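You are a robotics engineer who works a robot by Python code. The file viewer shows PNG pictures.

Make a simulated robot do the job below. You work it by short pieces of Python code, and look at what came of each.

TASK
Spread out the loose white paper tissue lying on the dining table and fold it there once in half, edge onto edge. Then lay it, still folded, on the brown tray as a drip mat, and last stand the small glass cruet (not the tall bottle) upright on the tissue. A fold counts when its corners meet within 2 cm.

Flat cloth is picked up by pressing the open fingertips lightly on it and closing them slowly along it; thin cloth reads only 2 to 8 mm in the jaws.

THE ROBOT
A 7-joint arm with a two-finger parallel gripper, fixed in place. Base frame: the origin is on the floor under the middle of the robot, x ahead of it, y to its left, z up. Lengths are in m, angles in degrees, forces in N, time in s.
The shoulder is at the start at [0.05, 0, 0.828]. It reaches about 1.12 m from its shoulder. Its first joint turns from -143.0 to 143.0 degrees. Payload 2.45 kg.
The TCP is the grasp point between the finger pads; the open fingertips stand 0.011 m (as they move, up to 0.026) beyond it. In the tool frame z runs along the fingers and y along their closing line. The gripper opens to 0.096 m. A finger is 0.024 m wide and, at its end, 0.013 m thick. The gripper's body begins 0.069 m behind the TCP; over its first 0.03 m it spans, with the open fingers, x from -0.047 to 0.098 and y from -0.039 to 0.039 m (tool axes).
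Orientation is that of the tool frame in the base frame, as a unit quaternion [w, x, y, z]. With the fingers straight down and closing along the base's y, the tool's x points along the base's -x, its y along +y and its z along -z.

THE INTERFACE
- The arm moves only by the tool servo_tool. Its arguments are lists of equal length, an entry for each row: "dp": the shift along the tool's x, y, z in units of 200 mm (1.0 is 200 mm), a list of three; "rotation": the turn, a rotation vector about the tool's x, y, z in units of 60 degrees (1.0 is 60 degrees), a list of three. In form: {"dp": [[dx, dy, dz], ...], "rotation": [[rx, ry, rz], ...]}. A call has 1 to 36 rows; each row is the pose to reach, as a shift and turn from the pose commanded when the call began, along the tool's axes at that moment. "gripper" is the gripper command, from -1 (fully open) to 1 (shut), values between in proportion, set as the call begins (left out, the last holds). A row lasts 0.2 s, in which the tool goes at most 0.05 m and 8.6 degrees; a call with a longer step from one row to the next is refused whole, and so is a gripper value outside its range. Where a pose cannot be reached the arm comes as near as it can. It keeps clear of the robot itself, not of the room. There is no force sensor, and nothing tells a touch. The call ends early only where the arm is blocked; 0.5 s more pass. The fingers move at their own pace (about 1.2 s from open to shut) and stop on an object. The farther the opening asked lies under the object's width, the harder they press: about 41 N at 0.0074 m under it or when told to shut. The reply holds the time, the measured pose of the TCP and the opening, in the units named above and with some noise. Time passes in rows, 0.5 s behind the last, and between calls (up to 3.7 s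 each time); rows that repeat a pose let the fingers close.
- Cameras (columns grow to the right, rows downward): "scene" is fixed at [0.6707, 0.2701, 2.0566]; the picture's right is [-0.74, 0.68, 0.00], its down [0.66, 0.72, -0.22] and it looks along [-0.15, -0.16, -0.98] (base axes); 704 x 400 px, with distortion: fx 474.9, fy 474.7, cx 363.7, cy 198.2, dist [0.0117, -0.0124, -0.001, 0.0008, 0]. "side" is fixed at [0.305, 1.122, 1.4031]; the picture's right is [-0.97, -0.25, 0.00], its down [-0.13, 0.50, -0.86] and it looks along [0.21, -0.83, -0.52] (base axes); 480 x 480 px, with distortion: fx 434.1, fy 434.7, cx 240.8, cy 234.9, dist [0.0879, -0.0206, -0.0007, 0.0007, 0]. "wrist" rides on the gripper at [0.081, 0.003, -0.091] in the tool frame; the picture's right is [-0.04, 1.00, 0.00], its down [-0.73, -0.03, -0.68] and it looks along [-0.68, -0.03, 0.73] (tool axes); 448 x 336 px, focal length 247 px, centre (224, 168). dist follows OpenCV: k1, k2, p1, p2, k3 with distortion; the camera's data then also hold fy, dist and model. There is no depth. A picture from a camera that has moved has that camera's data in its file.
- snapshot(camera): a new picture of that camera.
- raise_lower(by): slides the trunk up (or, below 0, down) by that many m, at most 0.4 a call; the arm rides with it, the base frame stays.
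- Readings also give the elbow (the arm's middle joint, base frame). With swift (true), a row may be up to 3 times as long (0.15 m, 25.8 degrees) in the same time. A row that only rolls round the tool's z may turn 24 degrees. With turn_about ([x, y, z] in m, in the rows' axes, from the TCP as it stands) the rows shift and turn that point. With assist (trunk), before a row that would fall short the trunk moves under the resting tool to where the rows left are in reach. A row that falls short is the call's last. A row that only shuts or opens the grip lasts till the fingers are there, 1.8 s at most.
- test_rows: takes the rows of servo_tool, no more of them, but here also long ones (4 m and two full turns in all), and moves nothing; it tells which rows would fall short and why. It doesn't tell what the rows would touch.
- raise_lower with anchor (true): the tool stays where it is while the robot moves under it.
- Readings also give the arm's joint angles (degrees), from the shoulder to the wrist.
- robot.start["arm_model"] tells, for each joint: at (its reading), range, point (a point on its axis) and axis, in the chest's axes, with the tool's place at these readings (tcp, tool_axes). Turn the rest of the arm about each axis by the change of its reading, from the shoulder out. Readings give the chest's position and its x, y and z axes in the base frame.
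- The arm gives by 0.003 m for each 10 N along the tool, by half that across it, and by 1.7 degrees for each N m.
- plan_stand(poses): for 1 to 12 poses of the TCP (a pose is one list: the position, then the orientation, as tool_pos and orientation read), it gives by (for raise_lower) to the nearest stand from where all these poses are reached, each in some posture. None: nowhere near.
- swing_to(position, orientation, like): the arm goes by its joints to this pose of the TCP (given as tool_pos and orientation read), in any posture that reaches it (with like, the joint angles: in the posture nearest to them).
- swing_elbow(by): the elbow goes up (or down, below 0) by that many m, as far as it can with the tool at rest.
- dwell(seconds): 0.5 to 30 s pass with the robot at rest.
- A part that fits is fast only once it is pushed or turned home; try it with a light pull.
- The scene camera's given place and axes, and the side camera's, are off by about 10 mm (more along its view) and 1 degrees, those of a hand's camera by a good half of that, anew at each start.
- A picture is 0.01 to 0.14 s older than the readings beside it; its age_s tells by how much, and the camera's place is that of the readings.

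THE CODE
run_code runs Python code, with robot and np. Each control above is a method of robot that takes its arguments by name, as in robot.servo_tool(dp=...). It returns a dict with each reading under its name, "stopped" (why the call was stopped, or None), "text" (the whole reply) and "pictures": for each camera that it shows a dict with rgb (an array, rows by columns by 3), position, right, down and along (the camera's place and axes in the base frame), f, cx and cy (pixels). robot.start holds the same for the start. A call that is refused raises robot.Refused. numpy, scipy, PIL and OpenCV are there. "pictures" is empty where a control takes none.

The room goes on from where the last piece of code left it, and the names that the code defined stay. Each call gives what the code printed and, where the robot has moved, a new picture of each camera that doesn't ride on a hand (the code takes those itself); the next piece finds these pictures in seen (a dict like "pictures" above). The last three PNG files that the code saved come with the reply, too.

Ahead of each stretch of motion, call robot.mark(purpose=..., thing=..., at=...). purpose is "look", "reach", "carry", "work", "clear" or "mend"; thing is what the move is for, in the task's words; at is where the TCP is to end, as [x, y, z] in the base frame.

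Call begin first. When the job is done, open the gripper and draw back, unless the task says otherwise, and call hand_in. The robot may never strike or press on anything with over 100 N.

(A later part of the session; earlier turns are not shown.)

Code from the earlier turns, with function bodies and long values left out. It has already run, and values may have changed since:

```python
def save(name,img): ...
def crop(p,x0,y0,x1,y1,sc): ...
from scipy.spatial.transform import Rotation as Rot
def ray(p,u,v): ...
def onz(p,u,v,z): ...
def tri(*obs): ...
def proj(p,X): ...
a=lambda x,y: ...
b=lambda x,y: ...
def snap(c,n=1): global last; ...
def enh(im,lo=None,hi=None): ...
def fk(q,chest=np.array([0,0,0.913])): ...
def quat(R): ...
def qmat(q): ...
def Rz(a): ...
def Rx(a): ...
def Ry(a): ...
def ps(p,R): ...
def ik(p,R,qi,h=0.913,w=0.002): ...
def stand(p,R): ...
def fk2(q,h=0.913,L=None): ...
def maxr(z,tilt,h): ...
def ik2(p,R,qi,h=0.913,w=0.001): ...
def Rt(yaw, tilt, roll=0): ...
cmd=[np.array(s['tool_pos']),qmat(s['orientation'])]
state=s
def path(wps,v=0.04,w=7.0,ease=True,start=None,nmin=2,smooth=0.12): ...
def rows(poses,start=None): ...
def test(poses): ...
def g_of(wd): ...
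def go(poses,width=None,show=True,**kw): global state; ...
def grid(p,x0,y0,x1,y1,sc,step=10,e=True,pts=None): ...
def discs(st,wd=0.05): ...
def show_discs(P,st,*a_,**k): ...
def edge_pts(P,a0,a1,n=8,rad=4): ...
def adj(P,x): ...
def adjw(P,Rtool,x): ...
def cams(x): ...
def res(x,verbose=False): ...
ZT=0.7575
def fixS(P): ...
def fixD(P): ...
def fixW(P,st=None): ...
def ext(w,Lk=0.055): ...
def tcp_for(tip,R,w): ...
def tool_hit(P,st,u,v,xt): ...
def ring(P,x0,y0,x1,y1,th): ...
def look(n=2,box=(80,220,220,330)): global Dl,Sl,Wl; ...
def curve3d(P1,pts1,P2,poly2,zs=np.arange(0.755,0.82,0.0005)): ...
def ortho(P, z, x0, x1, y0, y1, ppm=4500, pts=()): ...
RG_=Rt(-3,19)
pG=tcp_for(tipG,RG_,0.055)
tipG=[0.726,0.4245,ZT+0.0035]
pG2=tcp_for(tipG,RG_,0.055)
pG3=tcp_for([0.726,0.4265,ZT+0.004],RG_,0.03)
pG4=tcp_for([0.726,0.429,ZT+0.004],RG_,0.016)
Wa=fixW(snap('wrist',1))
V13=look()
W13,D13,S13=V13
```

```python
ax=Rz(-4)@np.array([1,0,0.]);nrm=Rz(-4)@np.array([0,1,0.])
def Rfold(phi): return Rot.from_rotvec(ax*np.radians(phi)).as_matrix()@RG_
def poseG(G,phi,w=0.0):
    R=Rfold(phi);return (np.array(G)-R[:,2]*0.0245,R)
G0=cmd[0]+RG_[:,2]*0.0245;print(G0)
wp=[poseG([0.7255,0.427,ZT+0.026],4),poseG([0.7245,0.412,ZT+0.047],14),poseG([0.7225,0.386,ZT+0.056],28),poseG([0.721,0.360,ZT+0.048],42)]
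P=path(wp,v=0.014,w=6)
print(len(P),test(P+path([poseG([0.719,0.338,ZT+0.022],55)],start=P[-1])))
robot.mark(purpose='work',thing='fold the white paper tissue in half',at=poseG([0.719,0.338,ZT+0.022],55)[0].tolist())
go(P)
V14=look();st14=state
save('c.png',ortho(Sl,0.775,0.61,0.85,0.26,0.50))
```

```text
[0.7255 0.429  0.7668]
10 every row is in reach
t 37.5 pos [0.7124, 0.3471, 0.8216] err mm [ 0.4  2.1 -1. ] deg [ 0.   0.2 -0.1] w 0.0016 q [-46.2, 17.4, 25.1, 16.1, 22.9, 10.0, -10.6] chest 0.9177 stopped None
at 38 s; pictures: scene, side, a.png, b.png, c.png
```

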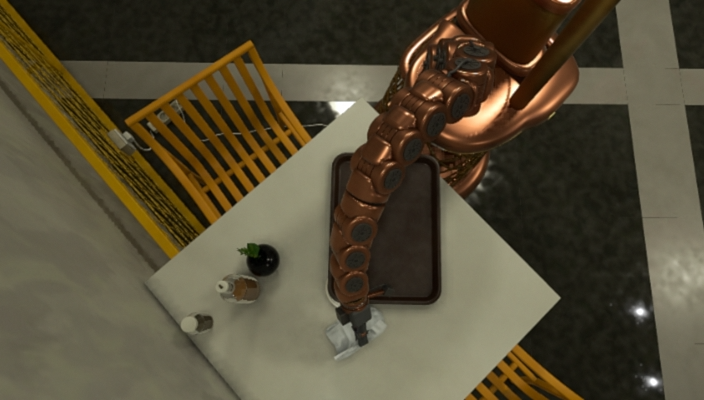

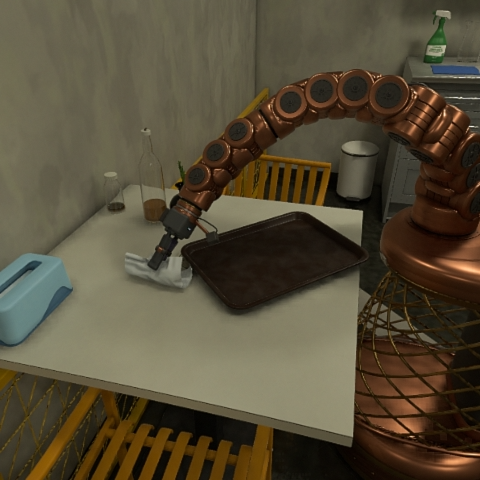

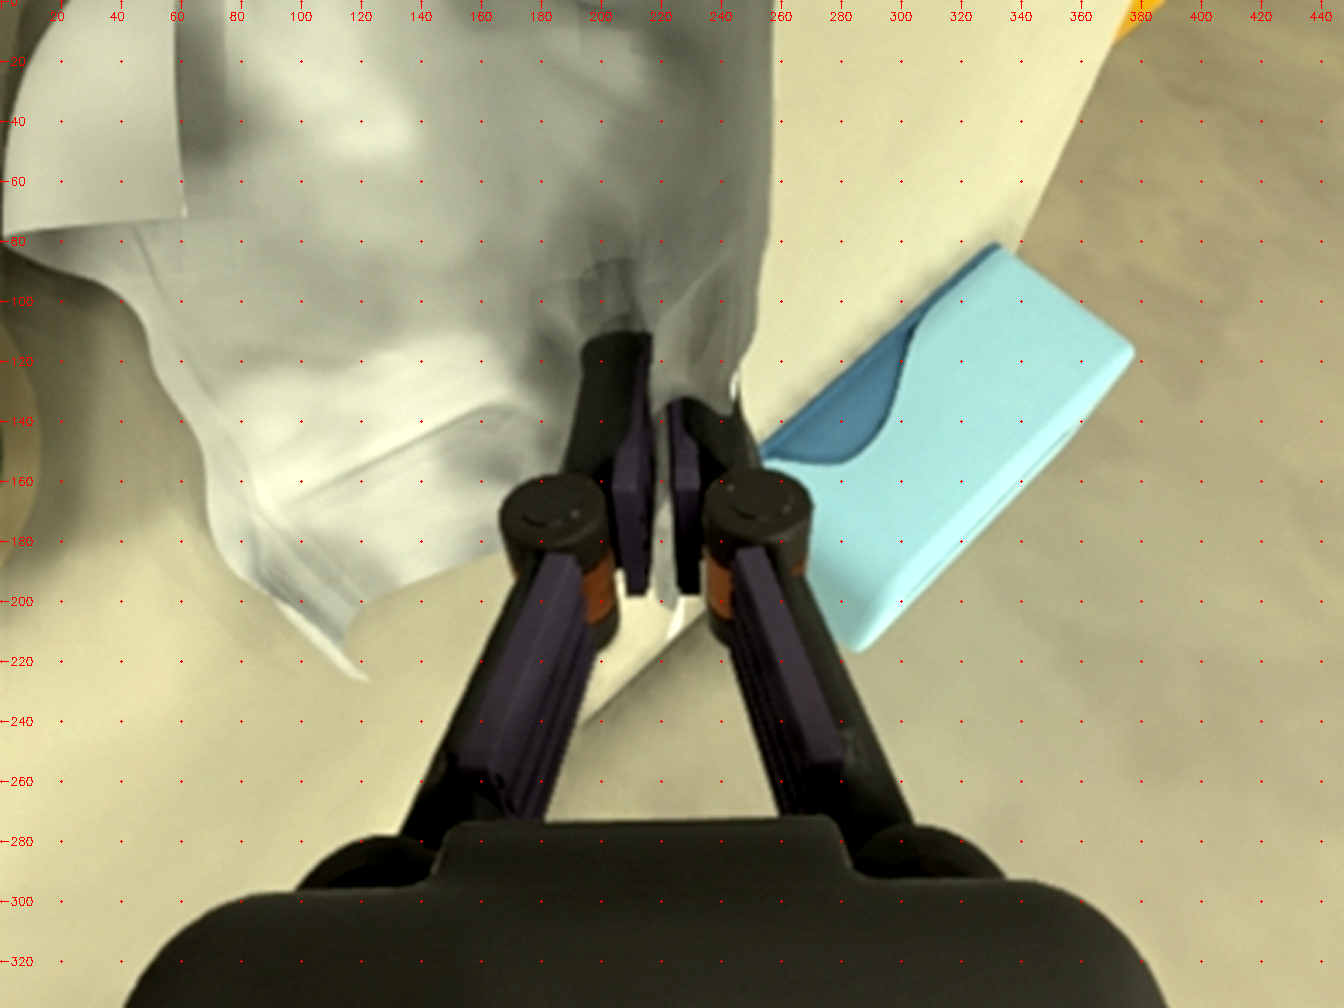

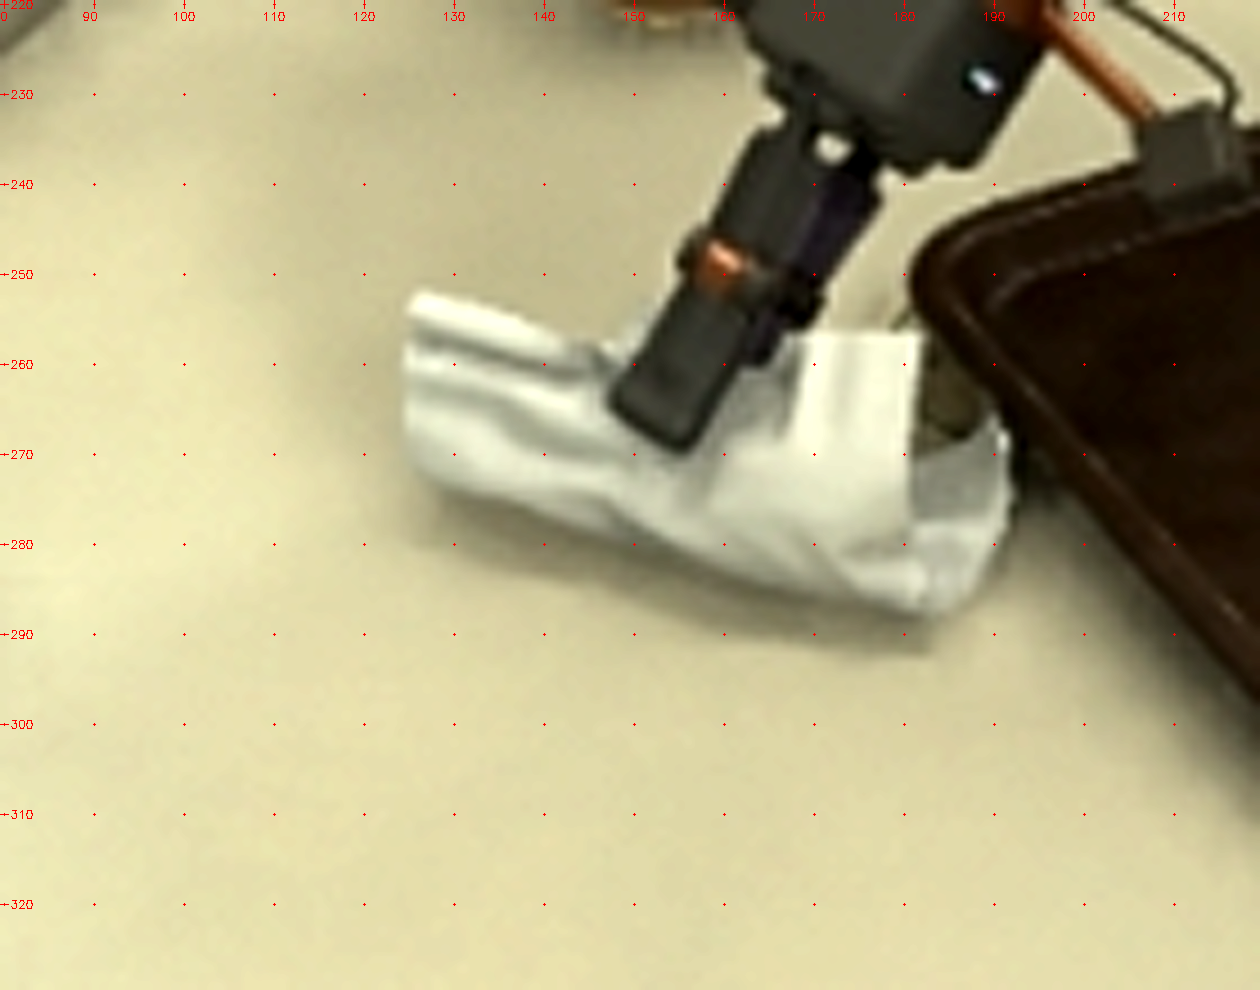

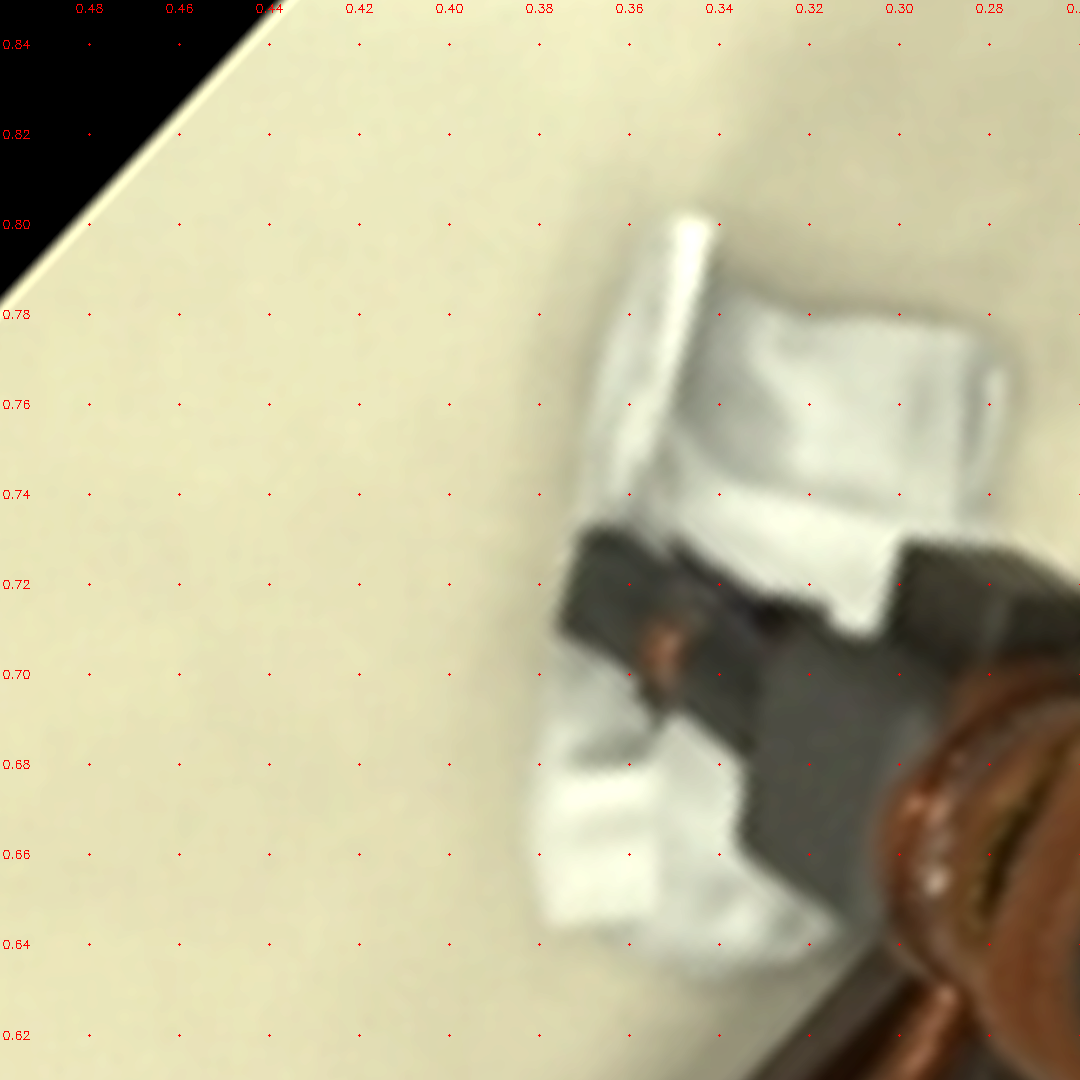

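```python
W14,D14,S14=V14
print('C',tri((W14,61,71),(D14,190.5,266.5)),'D',onz(W14,123,227,0.791),'A',tri((W14,222,213),(D14,125.5,251.8)))
def grip_pts(w):
    P_=[]
    def box(x0,x1,y0,y1,z0,z1,n=3):
        for x in np.linspace(x0,x1,n):
            for y in np.linspace(y0,y1,n):
                for z in np.linspace(z0,z1,n): P_.append((x,y,z))
    box(-0.036,0.036,-0.039,0.039,-0.125,-0.069,5);box(-0.047,-0.03,-0.02,0.02,-0.125,-0.085)
    for x,z in [(0.081,-0.077),(0.099,-0.094),(0.083,-0.112),(0.066,-0.095),(0.05,-0.115)]:
        for y in (-0.012,0.016):P_.append((x,y,z))
    for z,r in [(-0.135,0.036),(-0.155,0.038),(-0.165,0.045),(-0.19,0.048),(-0.212,0.055),(-0.24,0.055)]:
        for t in np.arange(0,360,20):P_.append((r*np.cos(np.radians(t)),r*np.sin(np.radians(t)),z))
    e=ext(w)
    for sg in(-1,1):
        box(-0.012,0.012,sg*w/2,sg*(w/2+0.013),e-0.04,e-0.002,3)
        box(-0.014,0.014,sg*(w/2+0.008),sg*(w/2+0.021),e-0.052,e-0.04,2)
        for f in (0.33,0.66): box(-0.012,0.012,sg*((w/2+0.021)*(1-f)+0.03*f),sg*((w/2+0.021)*(1-f)+0.03*f),(e-0.05)*(1-f)-0.075*f,(e-0.05)*(1-f)-0.075*f,2)
    return np.array(P_)
TC=np.array([0.4658,0.1838]);TU=np.array([0.686,0.7276]);TV=np.array([-0.7276,0.686]);THU,THV=0.208,0.153
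def tray_uv(p): 
    d=np.atleast_2d(p)[:,:2]-TC;return d@TU,d@TV
def floor_h(p):
    u,v=tray_uv(p);du=THU-np.abs(u);dv=THV-np.abs(v);m=np.minimum(du,dv)
    return np.where(m<-0.004,ZT,np.where(m<0.025,0.781,0.764))
def clear(poses,w,skip_fingers=True):
    G_=grip_pts(w)
    if skip_fingers:G_=G_[G_[:,2]<-0.012]
    out=[]
    for p,R in poses:
        Q=G_@R.T+p;d=Q[:,2]-floor_h(Q);i=d.argmin();out.append((round(d[i]*1000),tuple(G_[i].round(3).tolist())))
    return out
wp=[poseG([0.722,0.40,ZT+0.045],54),poseG([0.722,0.432,ZT+0.040],65)]
P1=path(wp,v=0.016,w=6)
P2=path([poseG([0.720,0.40,ZT+0.036],66),poseG([0.718,0.372,ZT+0.034],64)],v=0.012,w=6,start=P1[-1])
print(len(P1),len(P2),test(P1+P2));print(clear(P1+P2,0.002))
```

```text
C (array([0.6497, 0.3137, 0.7893]), [0.004571009753876699, 0.004571009753876959]) D [0.7626 0.2788 0.791 ] A (array([0.8019, 0.3378, 0.8195]), [0.00033476779601712475, 0.00033476779601725437])
7 8 every row is in reach
[(52, (0.036, -0.039, -0.069)), (47, (0.036, -0.039, -0.069)), (48, (0.036, -0.039, -0.083)), (45, (0.014, -0.022, -0.015)), (39, (0.014, -0.022, -0.015)), (34, (0.036, -0.039, -0.111)), (33, (0.014, -0.022, -0.015)), (28, (0.036, -0.039, -0.111)), (27, (0.036, -0.039, -0.111)), (19, (0.036, -0.039, -0.097)), (18, (0.036, -0.039, -0.097)), (13, (0.036, -0.039, -0.083)), (7, (0.036, -0.039, -0.069)), (8, (0.036, -0.039, -0.069)), (8, (0.036, -0.039, -0.069))]
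at 38 s; pictures: scene, side
```

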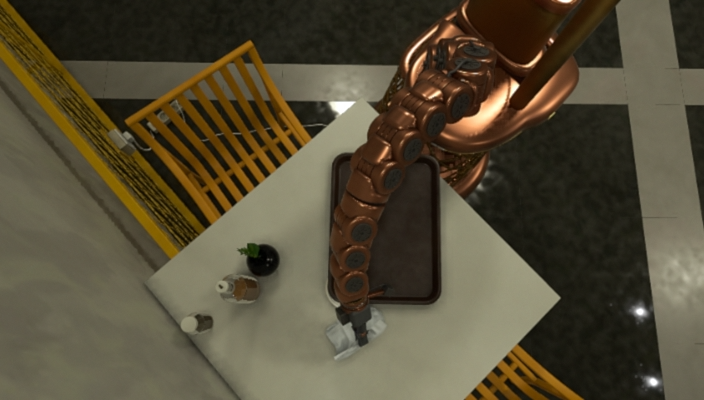

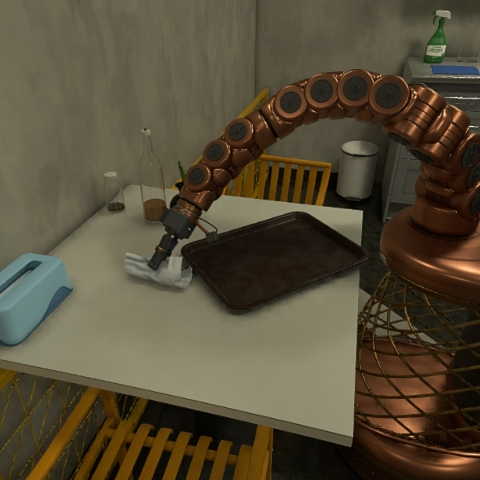

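```python
wp=[poseG([0.724,0.41,ZT+0.046],55),poseG([0.727,0.455,ZT+0.041],66)]
P1=path(wp,v=0.018,w=6)
print(len(P1),test(P1),min(clear(P1,0.002)))
robot.mark(purpose='mend',thing='white paper tissue that slid toward the tray',at=P1[-1][0].tolist())
go(P1)
V15=look();st15=state
save('c.png',ortho(Sl,0.775,0.61,0.85,0.28,0.52))
```

```text
8 every row is in reach (34, (0.014, -0.022, -0.015))
t 40.2 pos [0.7179, 0.4351, 0.8089] err mm [0.3 0.7 1.1] deg [-0.2 -0.3  0.1] w 0.0016 q [-59.1, 22.4, 31.6, 12.9, 68.9, 15.3, -41.4] chest 0.9183 stopped None
at 41 s; pictures: scene, side, a.png, b.png, c.png
```

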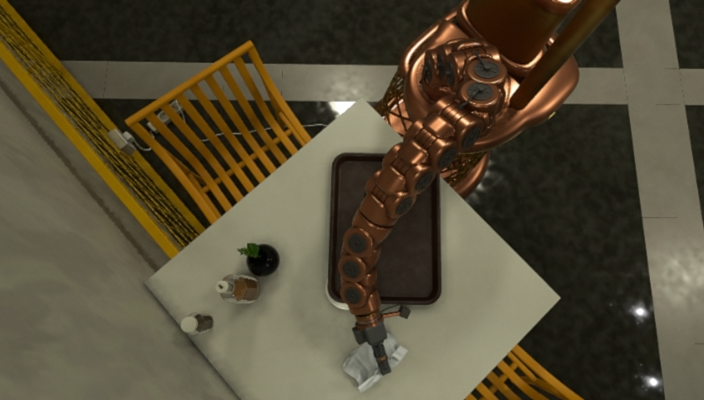

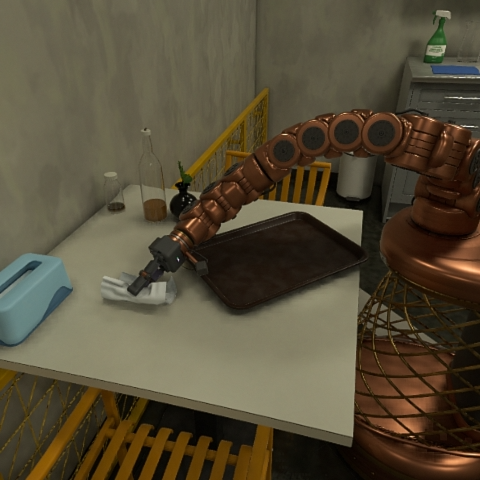

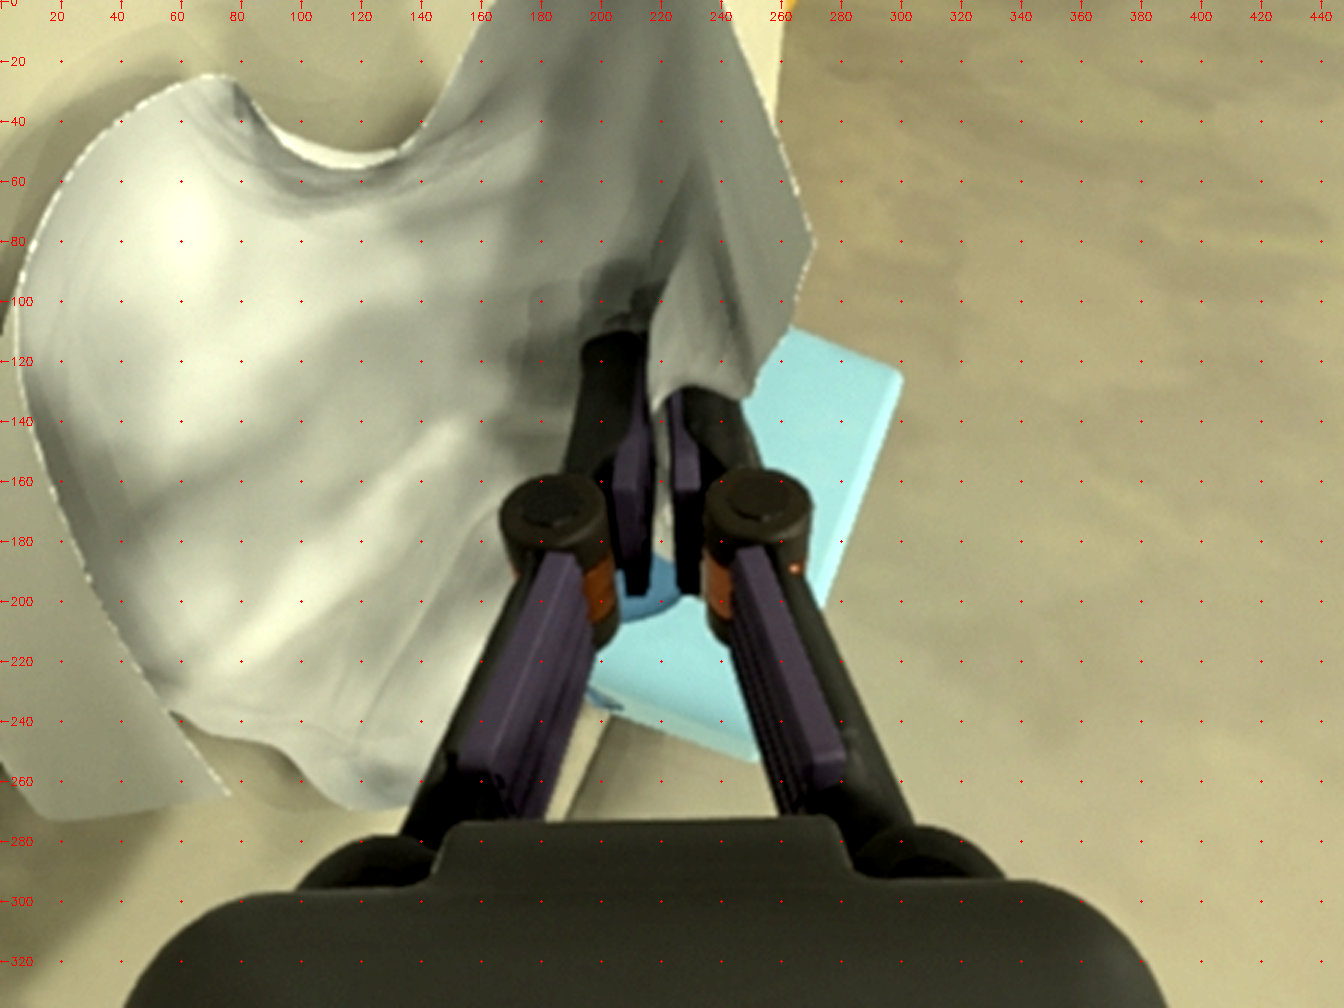

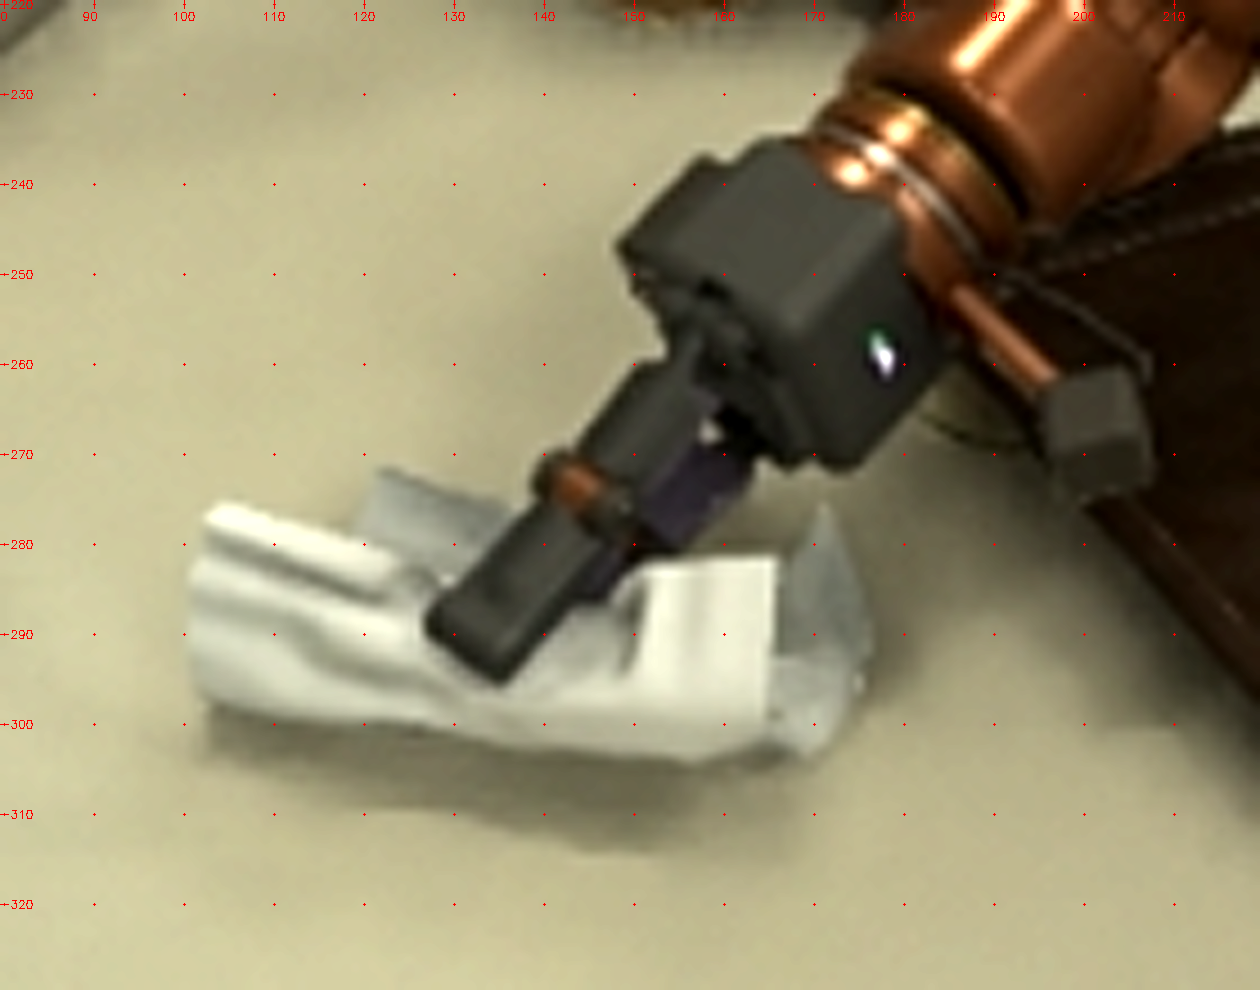

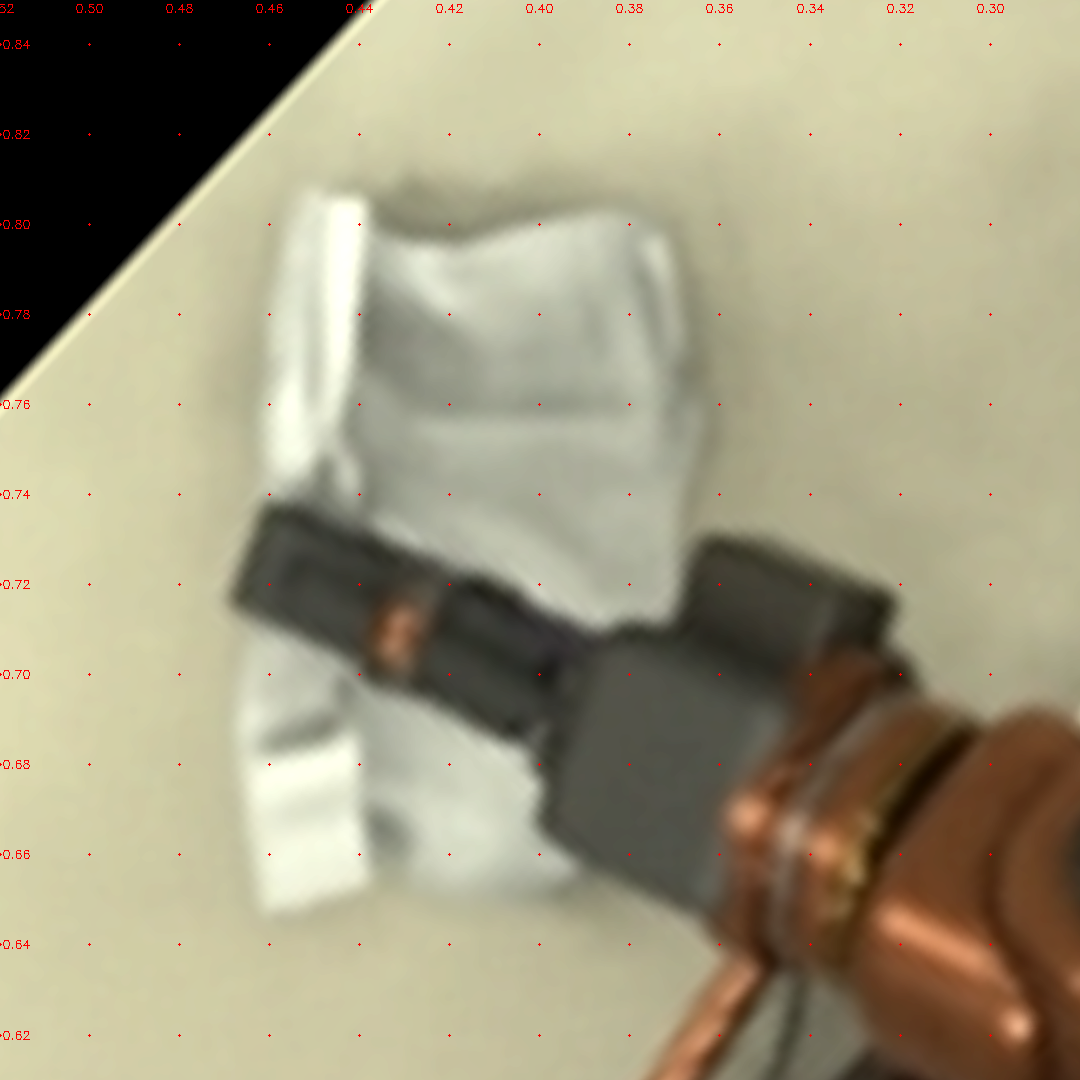

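```python
wp=[poseG([0.727,0.437,ZT+0.039],68),poseG([0.726,0.418,ZT+0.037],68)]
P1=path(wp,v=0.009,w=6)
print(len(P1),test(P1),min(clear(P1,0.002)))
robot.mark(purpose='work',thing='fold the white paper tissue in half',at=poseG([0.725,0.388,ZT+0.025],58)[0].tolist())
go(P1)
V16=look();st16=state
save('c.png',ortho(Sl,0.775,0.61,0.85,0.28,0.52))
```

```text
7 every row is in reach (20, (0.036, -0.039, -0.111))
t 42.2 pos [0.7166, 0.3965, 0.8013] err mm [ 0.1 -0.6 -1.7] deg [-0.1  0.2  0.1] w 0.0016 q [-50.8, 21.7, 29.9, 15.3, 72.2, 15.8, -49.4] chest 0.9164 stopped None
at 42 s; pictures: scene, side, a.png, b.png, c.png
```

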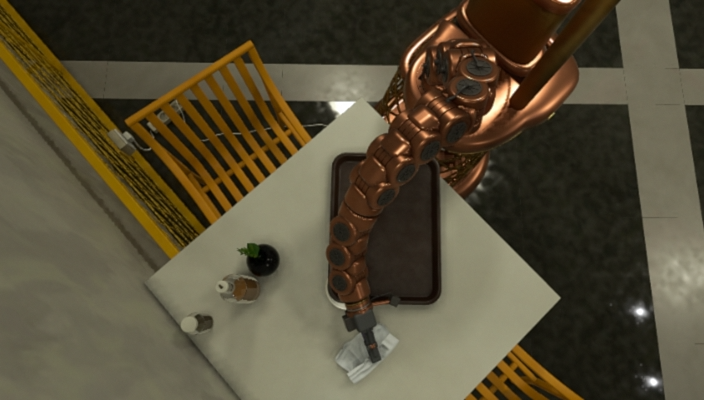

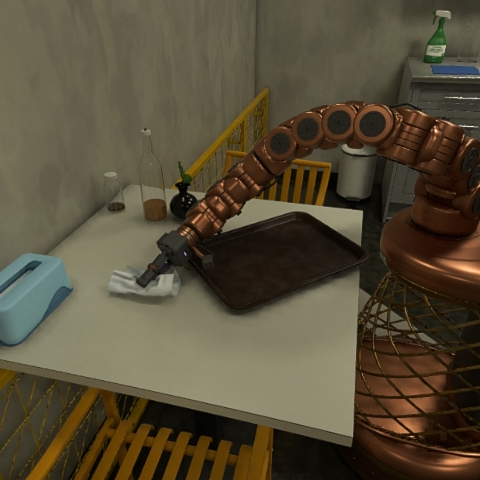

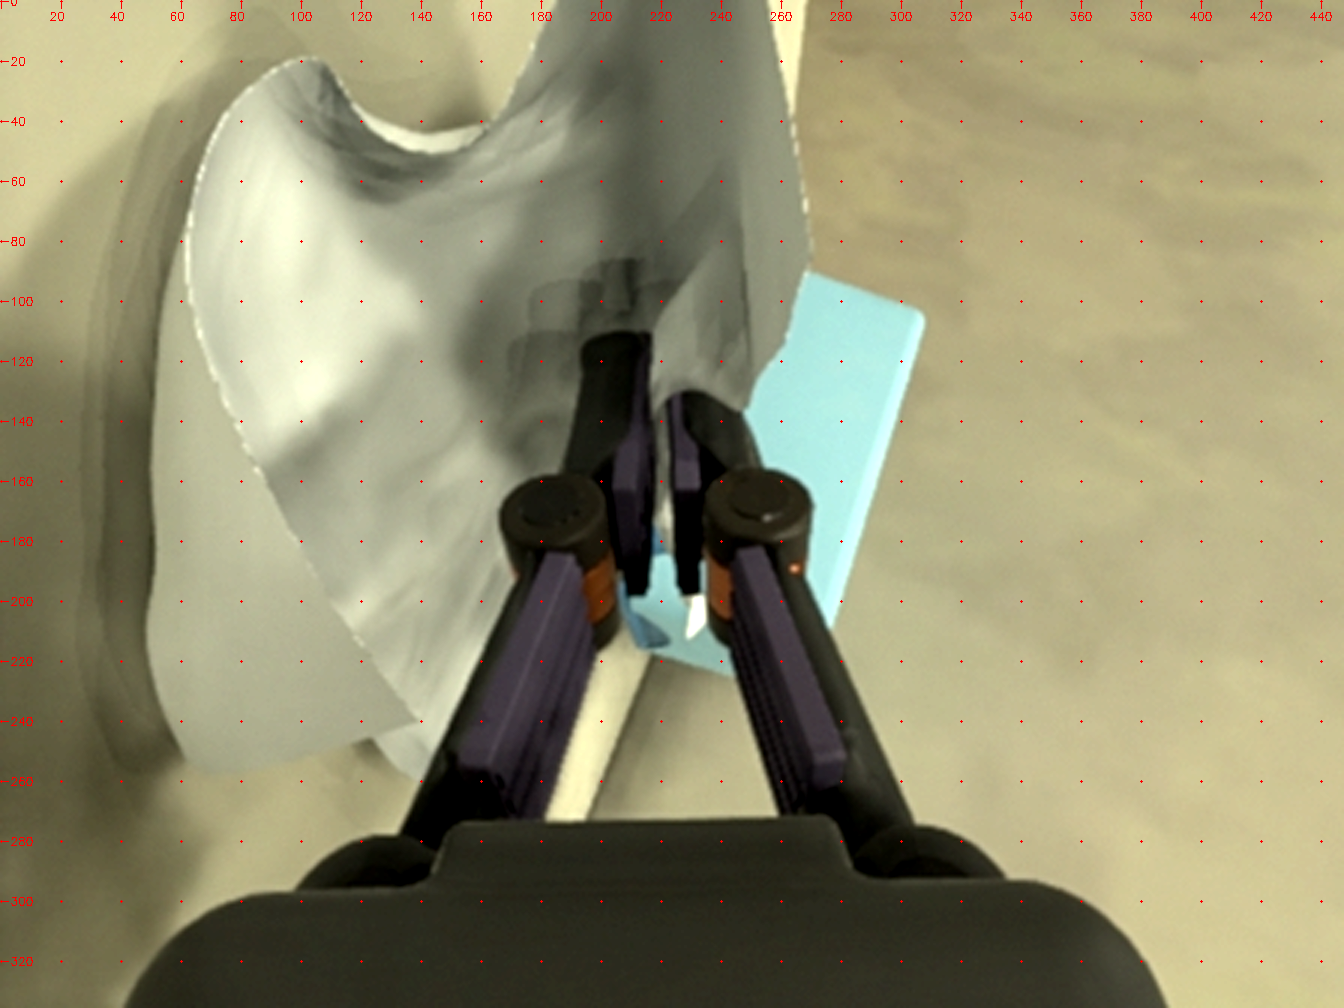

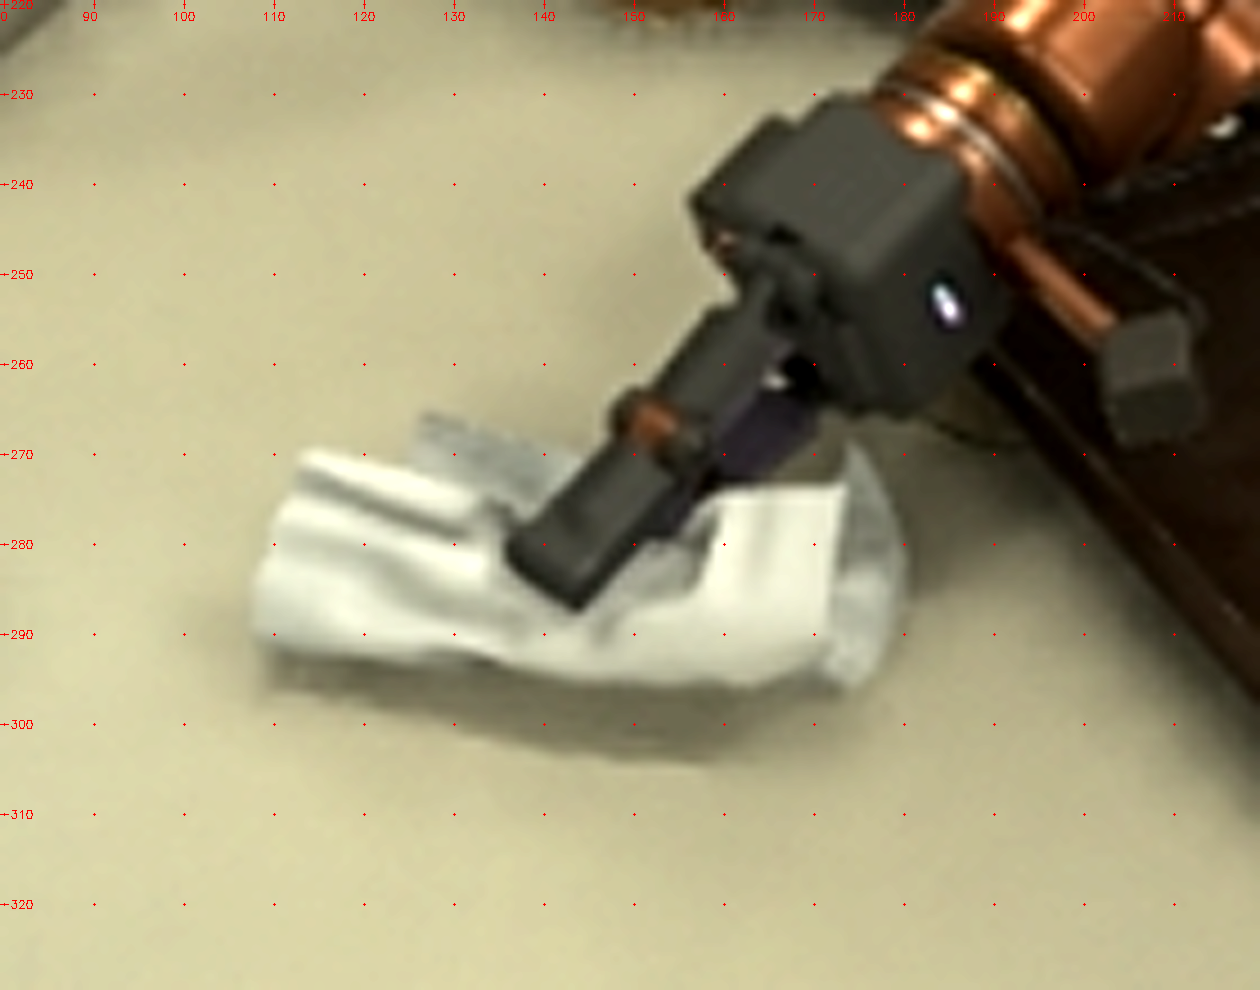

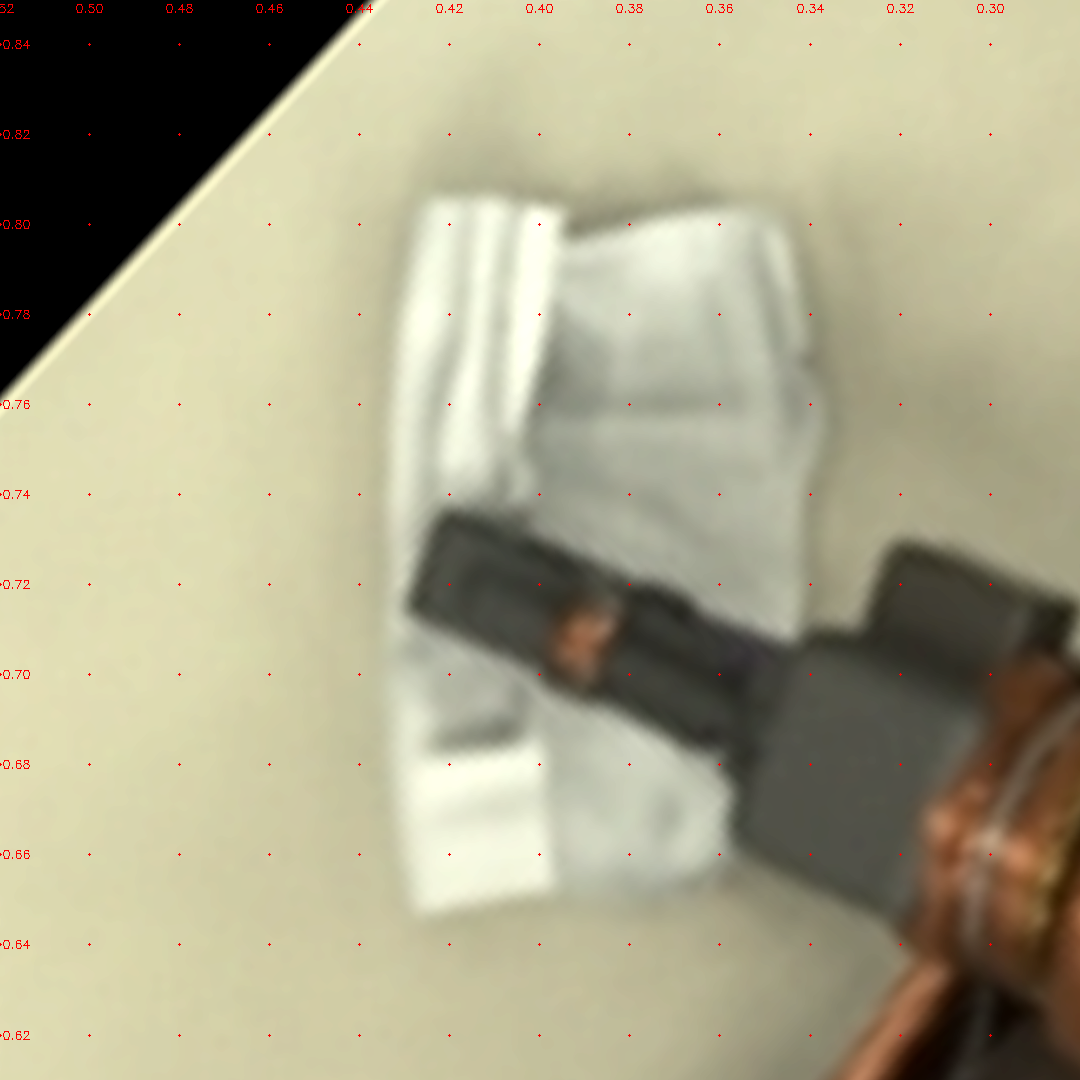

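```python
def Rf2(az,phi): return Rz(az-86)@Rfold(phi)
def poseG2(G,az,phi):
    R=Rf2(az,phi);return (np.array(G)-R[:,2]*0.0245,R)
wp=[poseG2([0.715,0.42,ZT+0.075],82,70),poseG2([0.675,0.42,ZT+0.125],64,78),poseG2([0.625,0.425,ZT+0.14],43,88)]
P1=path(wp,v=0.03,w=7)
print(len(P1),test(P1),min(clear(P1,0.002)))
P2=path([poseG2([0.61,0.415,ZT+0.10],43,95),poseG2([0.597,0.405,ZT+0.04],43,62)],start=P1[-1],v=0.02)
print(test(P1+P2),min(clear(P2,0.002)))
q=np.array(state['joint angles'])
for p,R in (P1+P2)[::2]:
    q,e,ea=ik2(p,R,q,0.917,w=0.01);pts=fk2(q,0.917)[2]
    print(q.round(0),round(e,4),'lowest forearm z',pts[4:13,2].min().round(3))
```

```text
10 every row is in reach (29, (0.036, -0.039, -0.111))
would fall short: row 18, 19, 20 (row 18: joint 3, 5 at its end (1 is at the shoulder); short by 0.007 m and 7.0 degrees; another posture of the arm reaches the last pose; with assist the robot looks for a place from which the rows are in reach) (4, (-0.01, -0.054, -0.24))
[-51.  21.  31.  16.  72.  15. -50.] 0.0 lowest forearm z 0.885
[-55.  17.  36.  18.  77.  11. -63.] 0.0 lowest forearm z 0.914
[ -49.   14.   36.   25.  126.   12. -115.] 0.0001 lowest forearm z 0.928
[ -49.   14.   36.   29.  148.   19. -135.] 0.0 lowest forearm z 0.919
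[ -55.   14.   36.   31.  157.   26. -138.] 0.0 lowest forearm z 0.907
[ -56.   15.   36.   32.  157.   28. -137.] 0.0 lowest forearm z 0.894
[ -55.   17.   36.   32.  149.   31. -132.] 0.0 lowest forearm z 0.851
[ -54.   17.   36.   32.  153.   30. -136.] 0.0 lowest forearm z 0.85
[ -54.   15.   36.   33.  164.   26. -144.] 0.0022 lowest forearm z 0.87
[ -49.   15.   36.   33.  164.   24. -149.] 0.0171 lowest forearm z 0.869
at 42 s; pictures: scene, side
```

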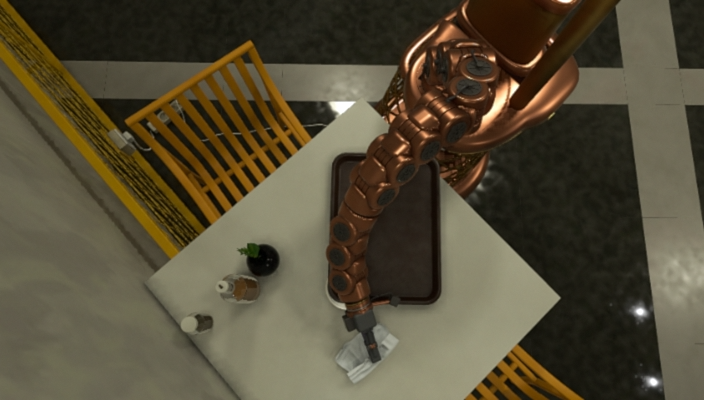

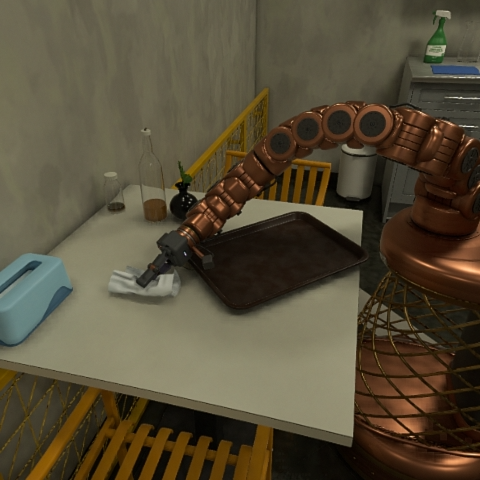

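```python
for az in (86,76):
    wp=[poseG2([0.715,0.43,ZT+0.075],86,70),poseG2([0.68,0.45,ZT+0.135],az,80)]
    P1=path(wp,v=0.03,w=7)
    P2=path([poseG2([0.665,0.44,ZT+0.115],az,92),poseG2([0.655,0.42,ZT+0.08],az,80),poseG2([0.655,0.405,ZT+0.04],az,62)],start=P1[-1],v=0.02)
    print(az,len(P1),test(P1+P2),min(clear(P1+P2,0.002)))
    q=np.array(state['joint angles'])
    for p,R in (P1+P2)[::3]:
        q,e,ea=ik2(p,R,q,0.917,w=0.01);pts=fk2(q,0.917)[2]
        print(q.round(0),round(e,4),'lowest forearm z',pts[4:13,2].min().round(3))
```

```text
86 6 every row is in reach (17, (0.036, -0.039, -0.069))
[-51.  21.  30.  15.  72.  16. -49.] 0.0 lowest forearm z 0.884
[-53.  18.  33.  17.  72.  15. -54.] 0.0 lowest forearm z 0.922
[-55.  17.  36.  18.  75.  16. -60.] 0.0 lowest forearm z 0.918
[-50.  19.  36.  20.  81.  18. -70.] 0.0 lowest forearm z 0.869
[-45.  17.  33.  22.  74.  12. -70.] 0.0 lowest forearm z 0.892
76 6 every row is in reach (17, (0.036, -0.039, -0.069))
[-51.  21.  30.  15.  72.  16. -49.] 0.0 lowest forearm z 0.884
[-56.  17.  36.  18.  79.  12. -64.] 0.0 lowest forearm z 0.922
[-53.  16.  36.  22.  99.  13. -86.] 0.0001 lowest forearm z 0.918
[-48.  17.  36.  24. 101.  17. -93.] 0.0 lowest forearm z 0.869
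[ -46.   16.   35.   25.  105.   10. -101.] 0.0 lowest forearm z 0.892
at 42 s; pictures: scene, side
```

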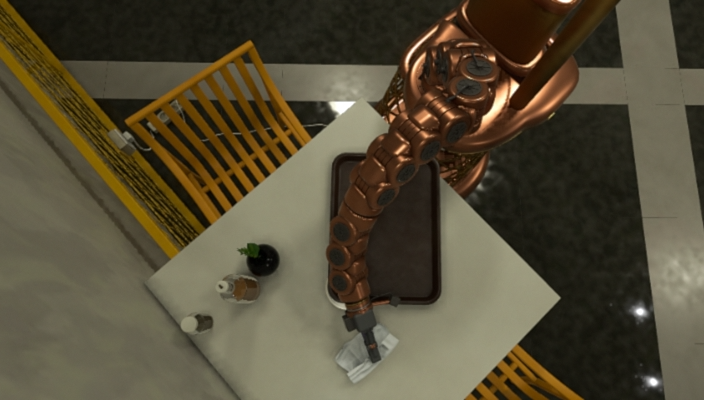

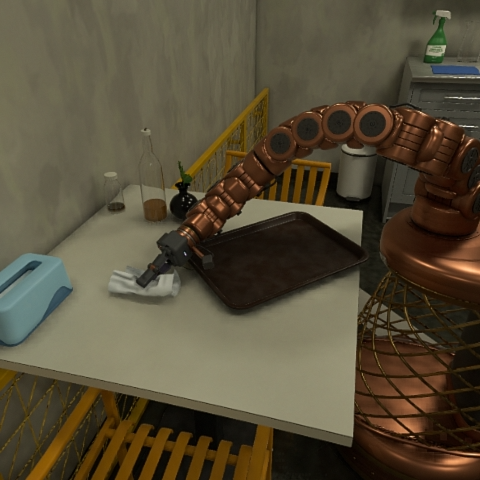

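```python
AZ=78
wp=[poseG2([0.715,0.43,ZT+0.075],85,70),poseG2([0.675,0.46,ZT+0.14],AZ,80)]
P1=path(wp,v=0.025,w=6)
robot.mark(purpose='work',thing='turn the white paper tissue over to crease its middle',at=P1[-1][0].tolist())
go(P1)
V17=look(box=(80,190,240,340));st17=state
save('c.png',ortho(Sl,0.83,0.56,0.80,0.34,0.58))
```

```text
t 44.1 pos [0.6615, 0.4409, 0.9011] err mm [-1.   1.6 -0.3] deg [ 0.1  0.1 -0.2] w 0.0016 q [-53.6, 15.2, 35.2, 21.5, 96.2, 12.1, -81.9] chest 0.9186 stopped None
at 45 s; pictures: scene, side, a.png, b.png, c.png
```

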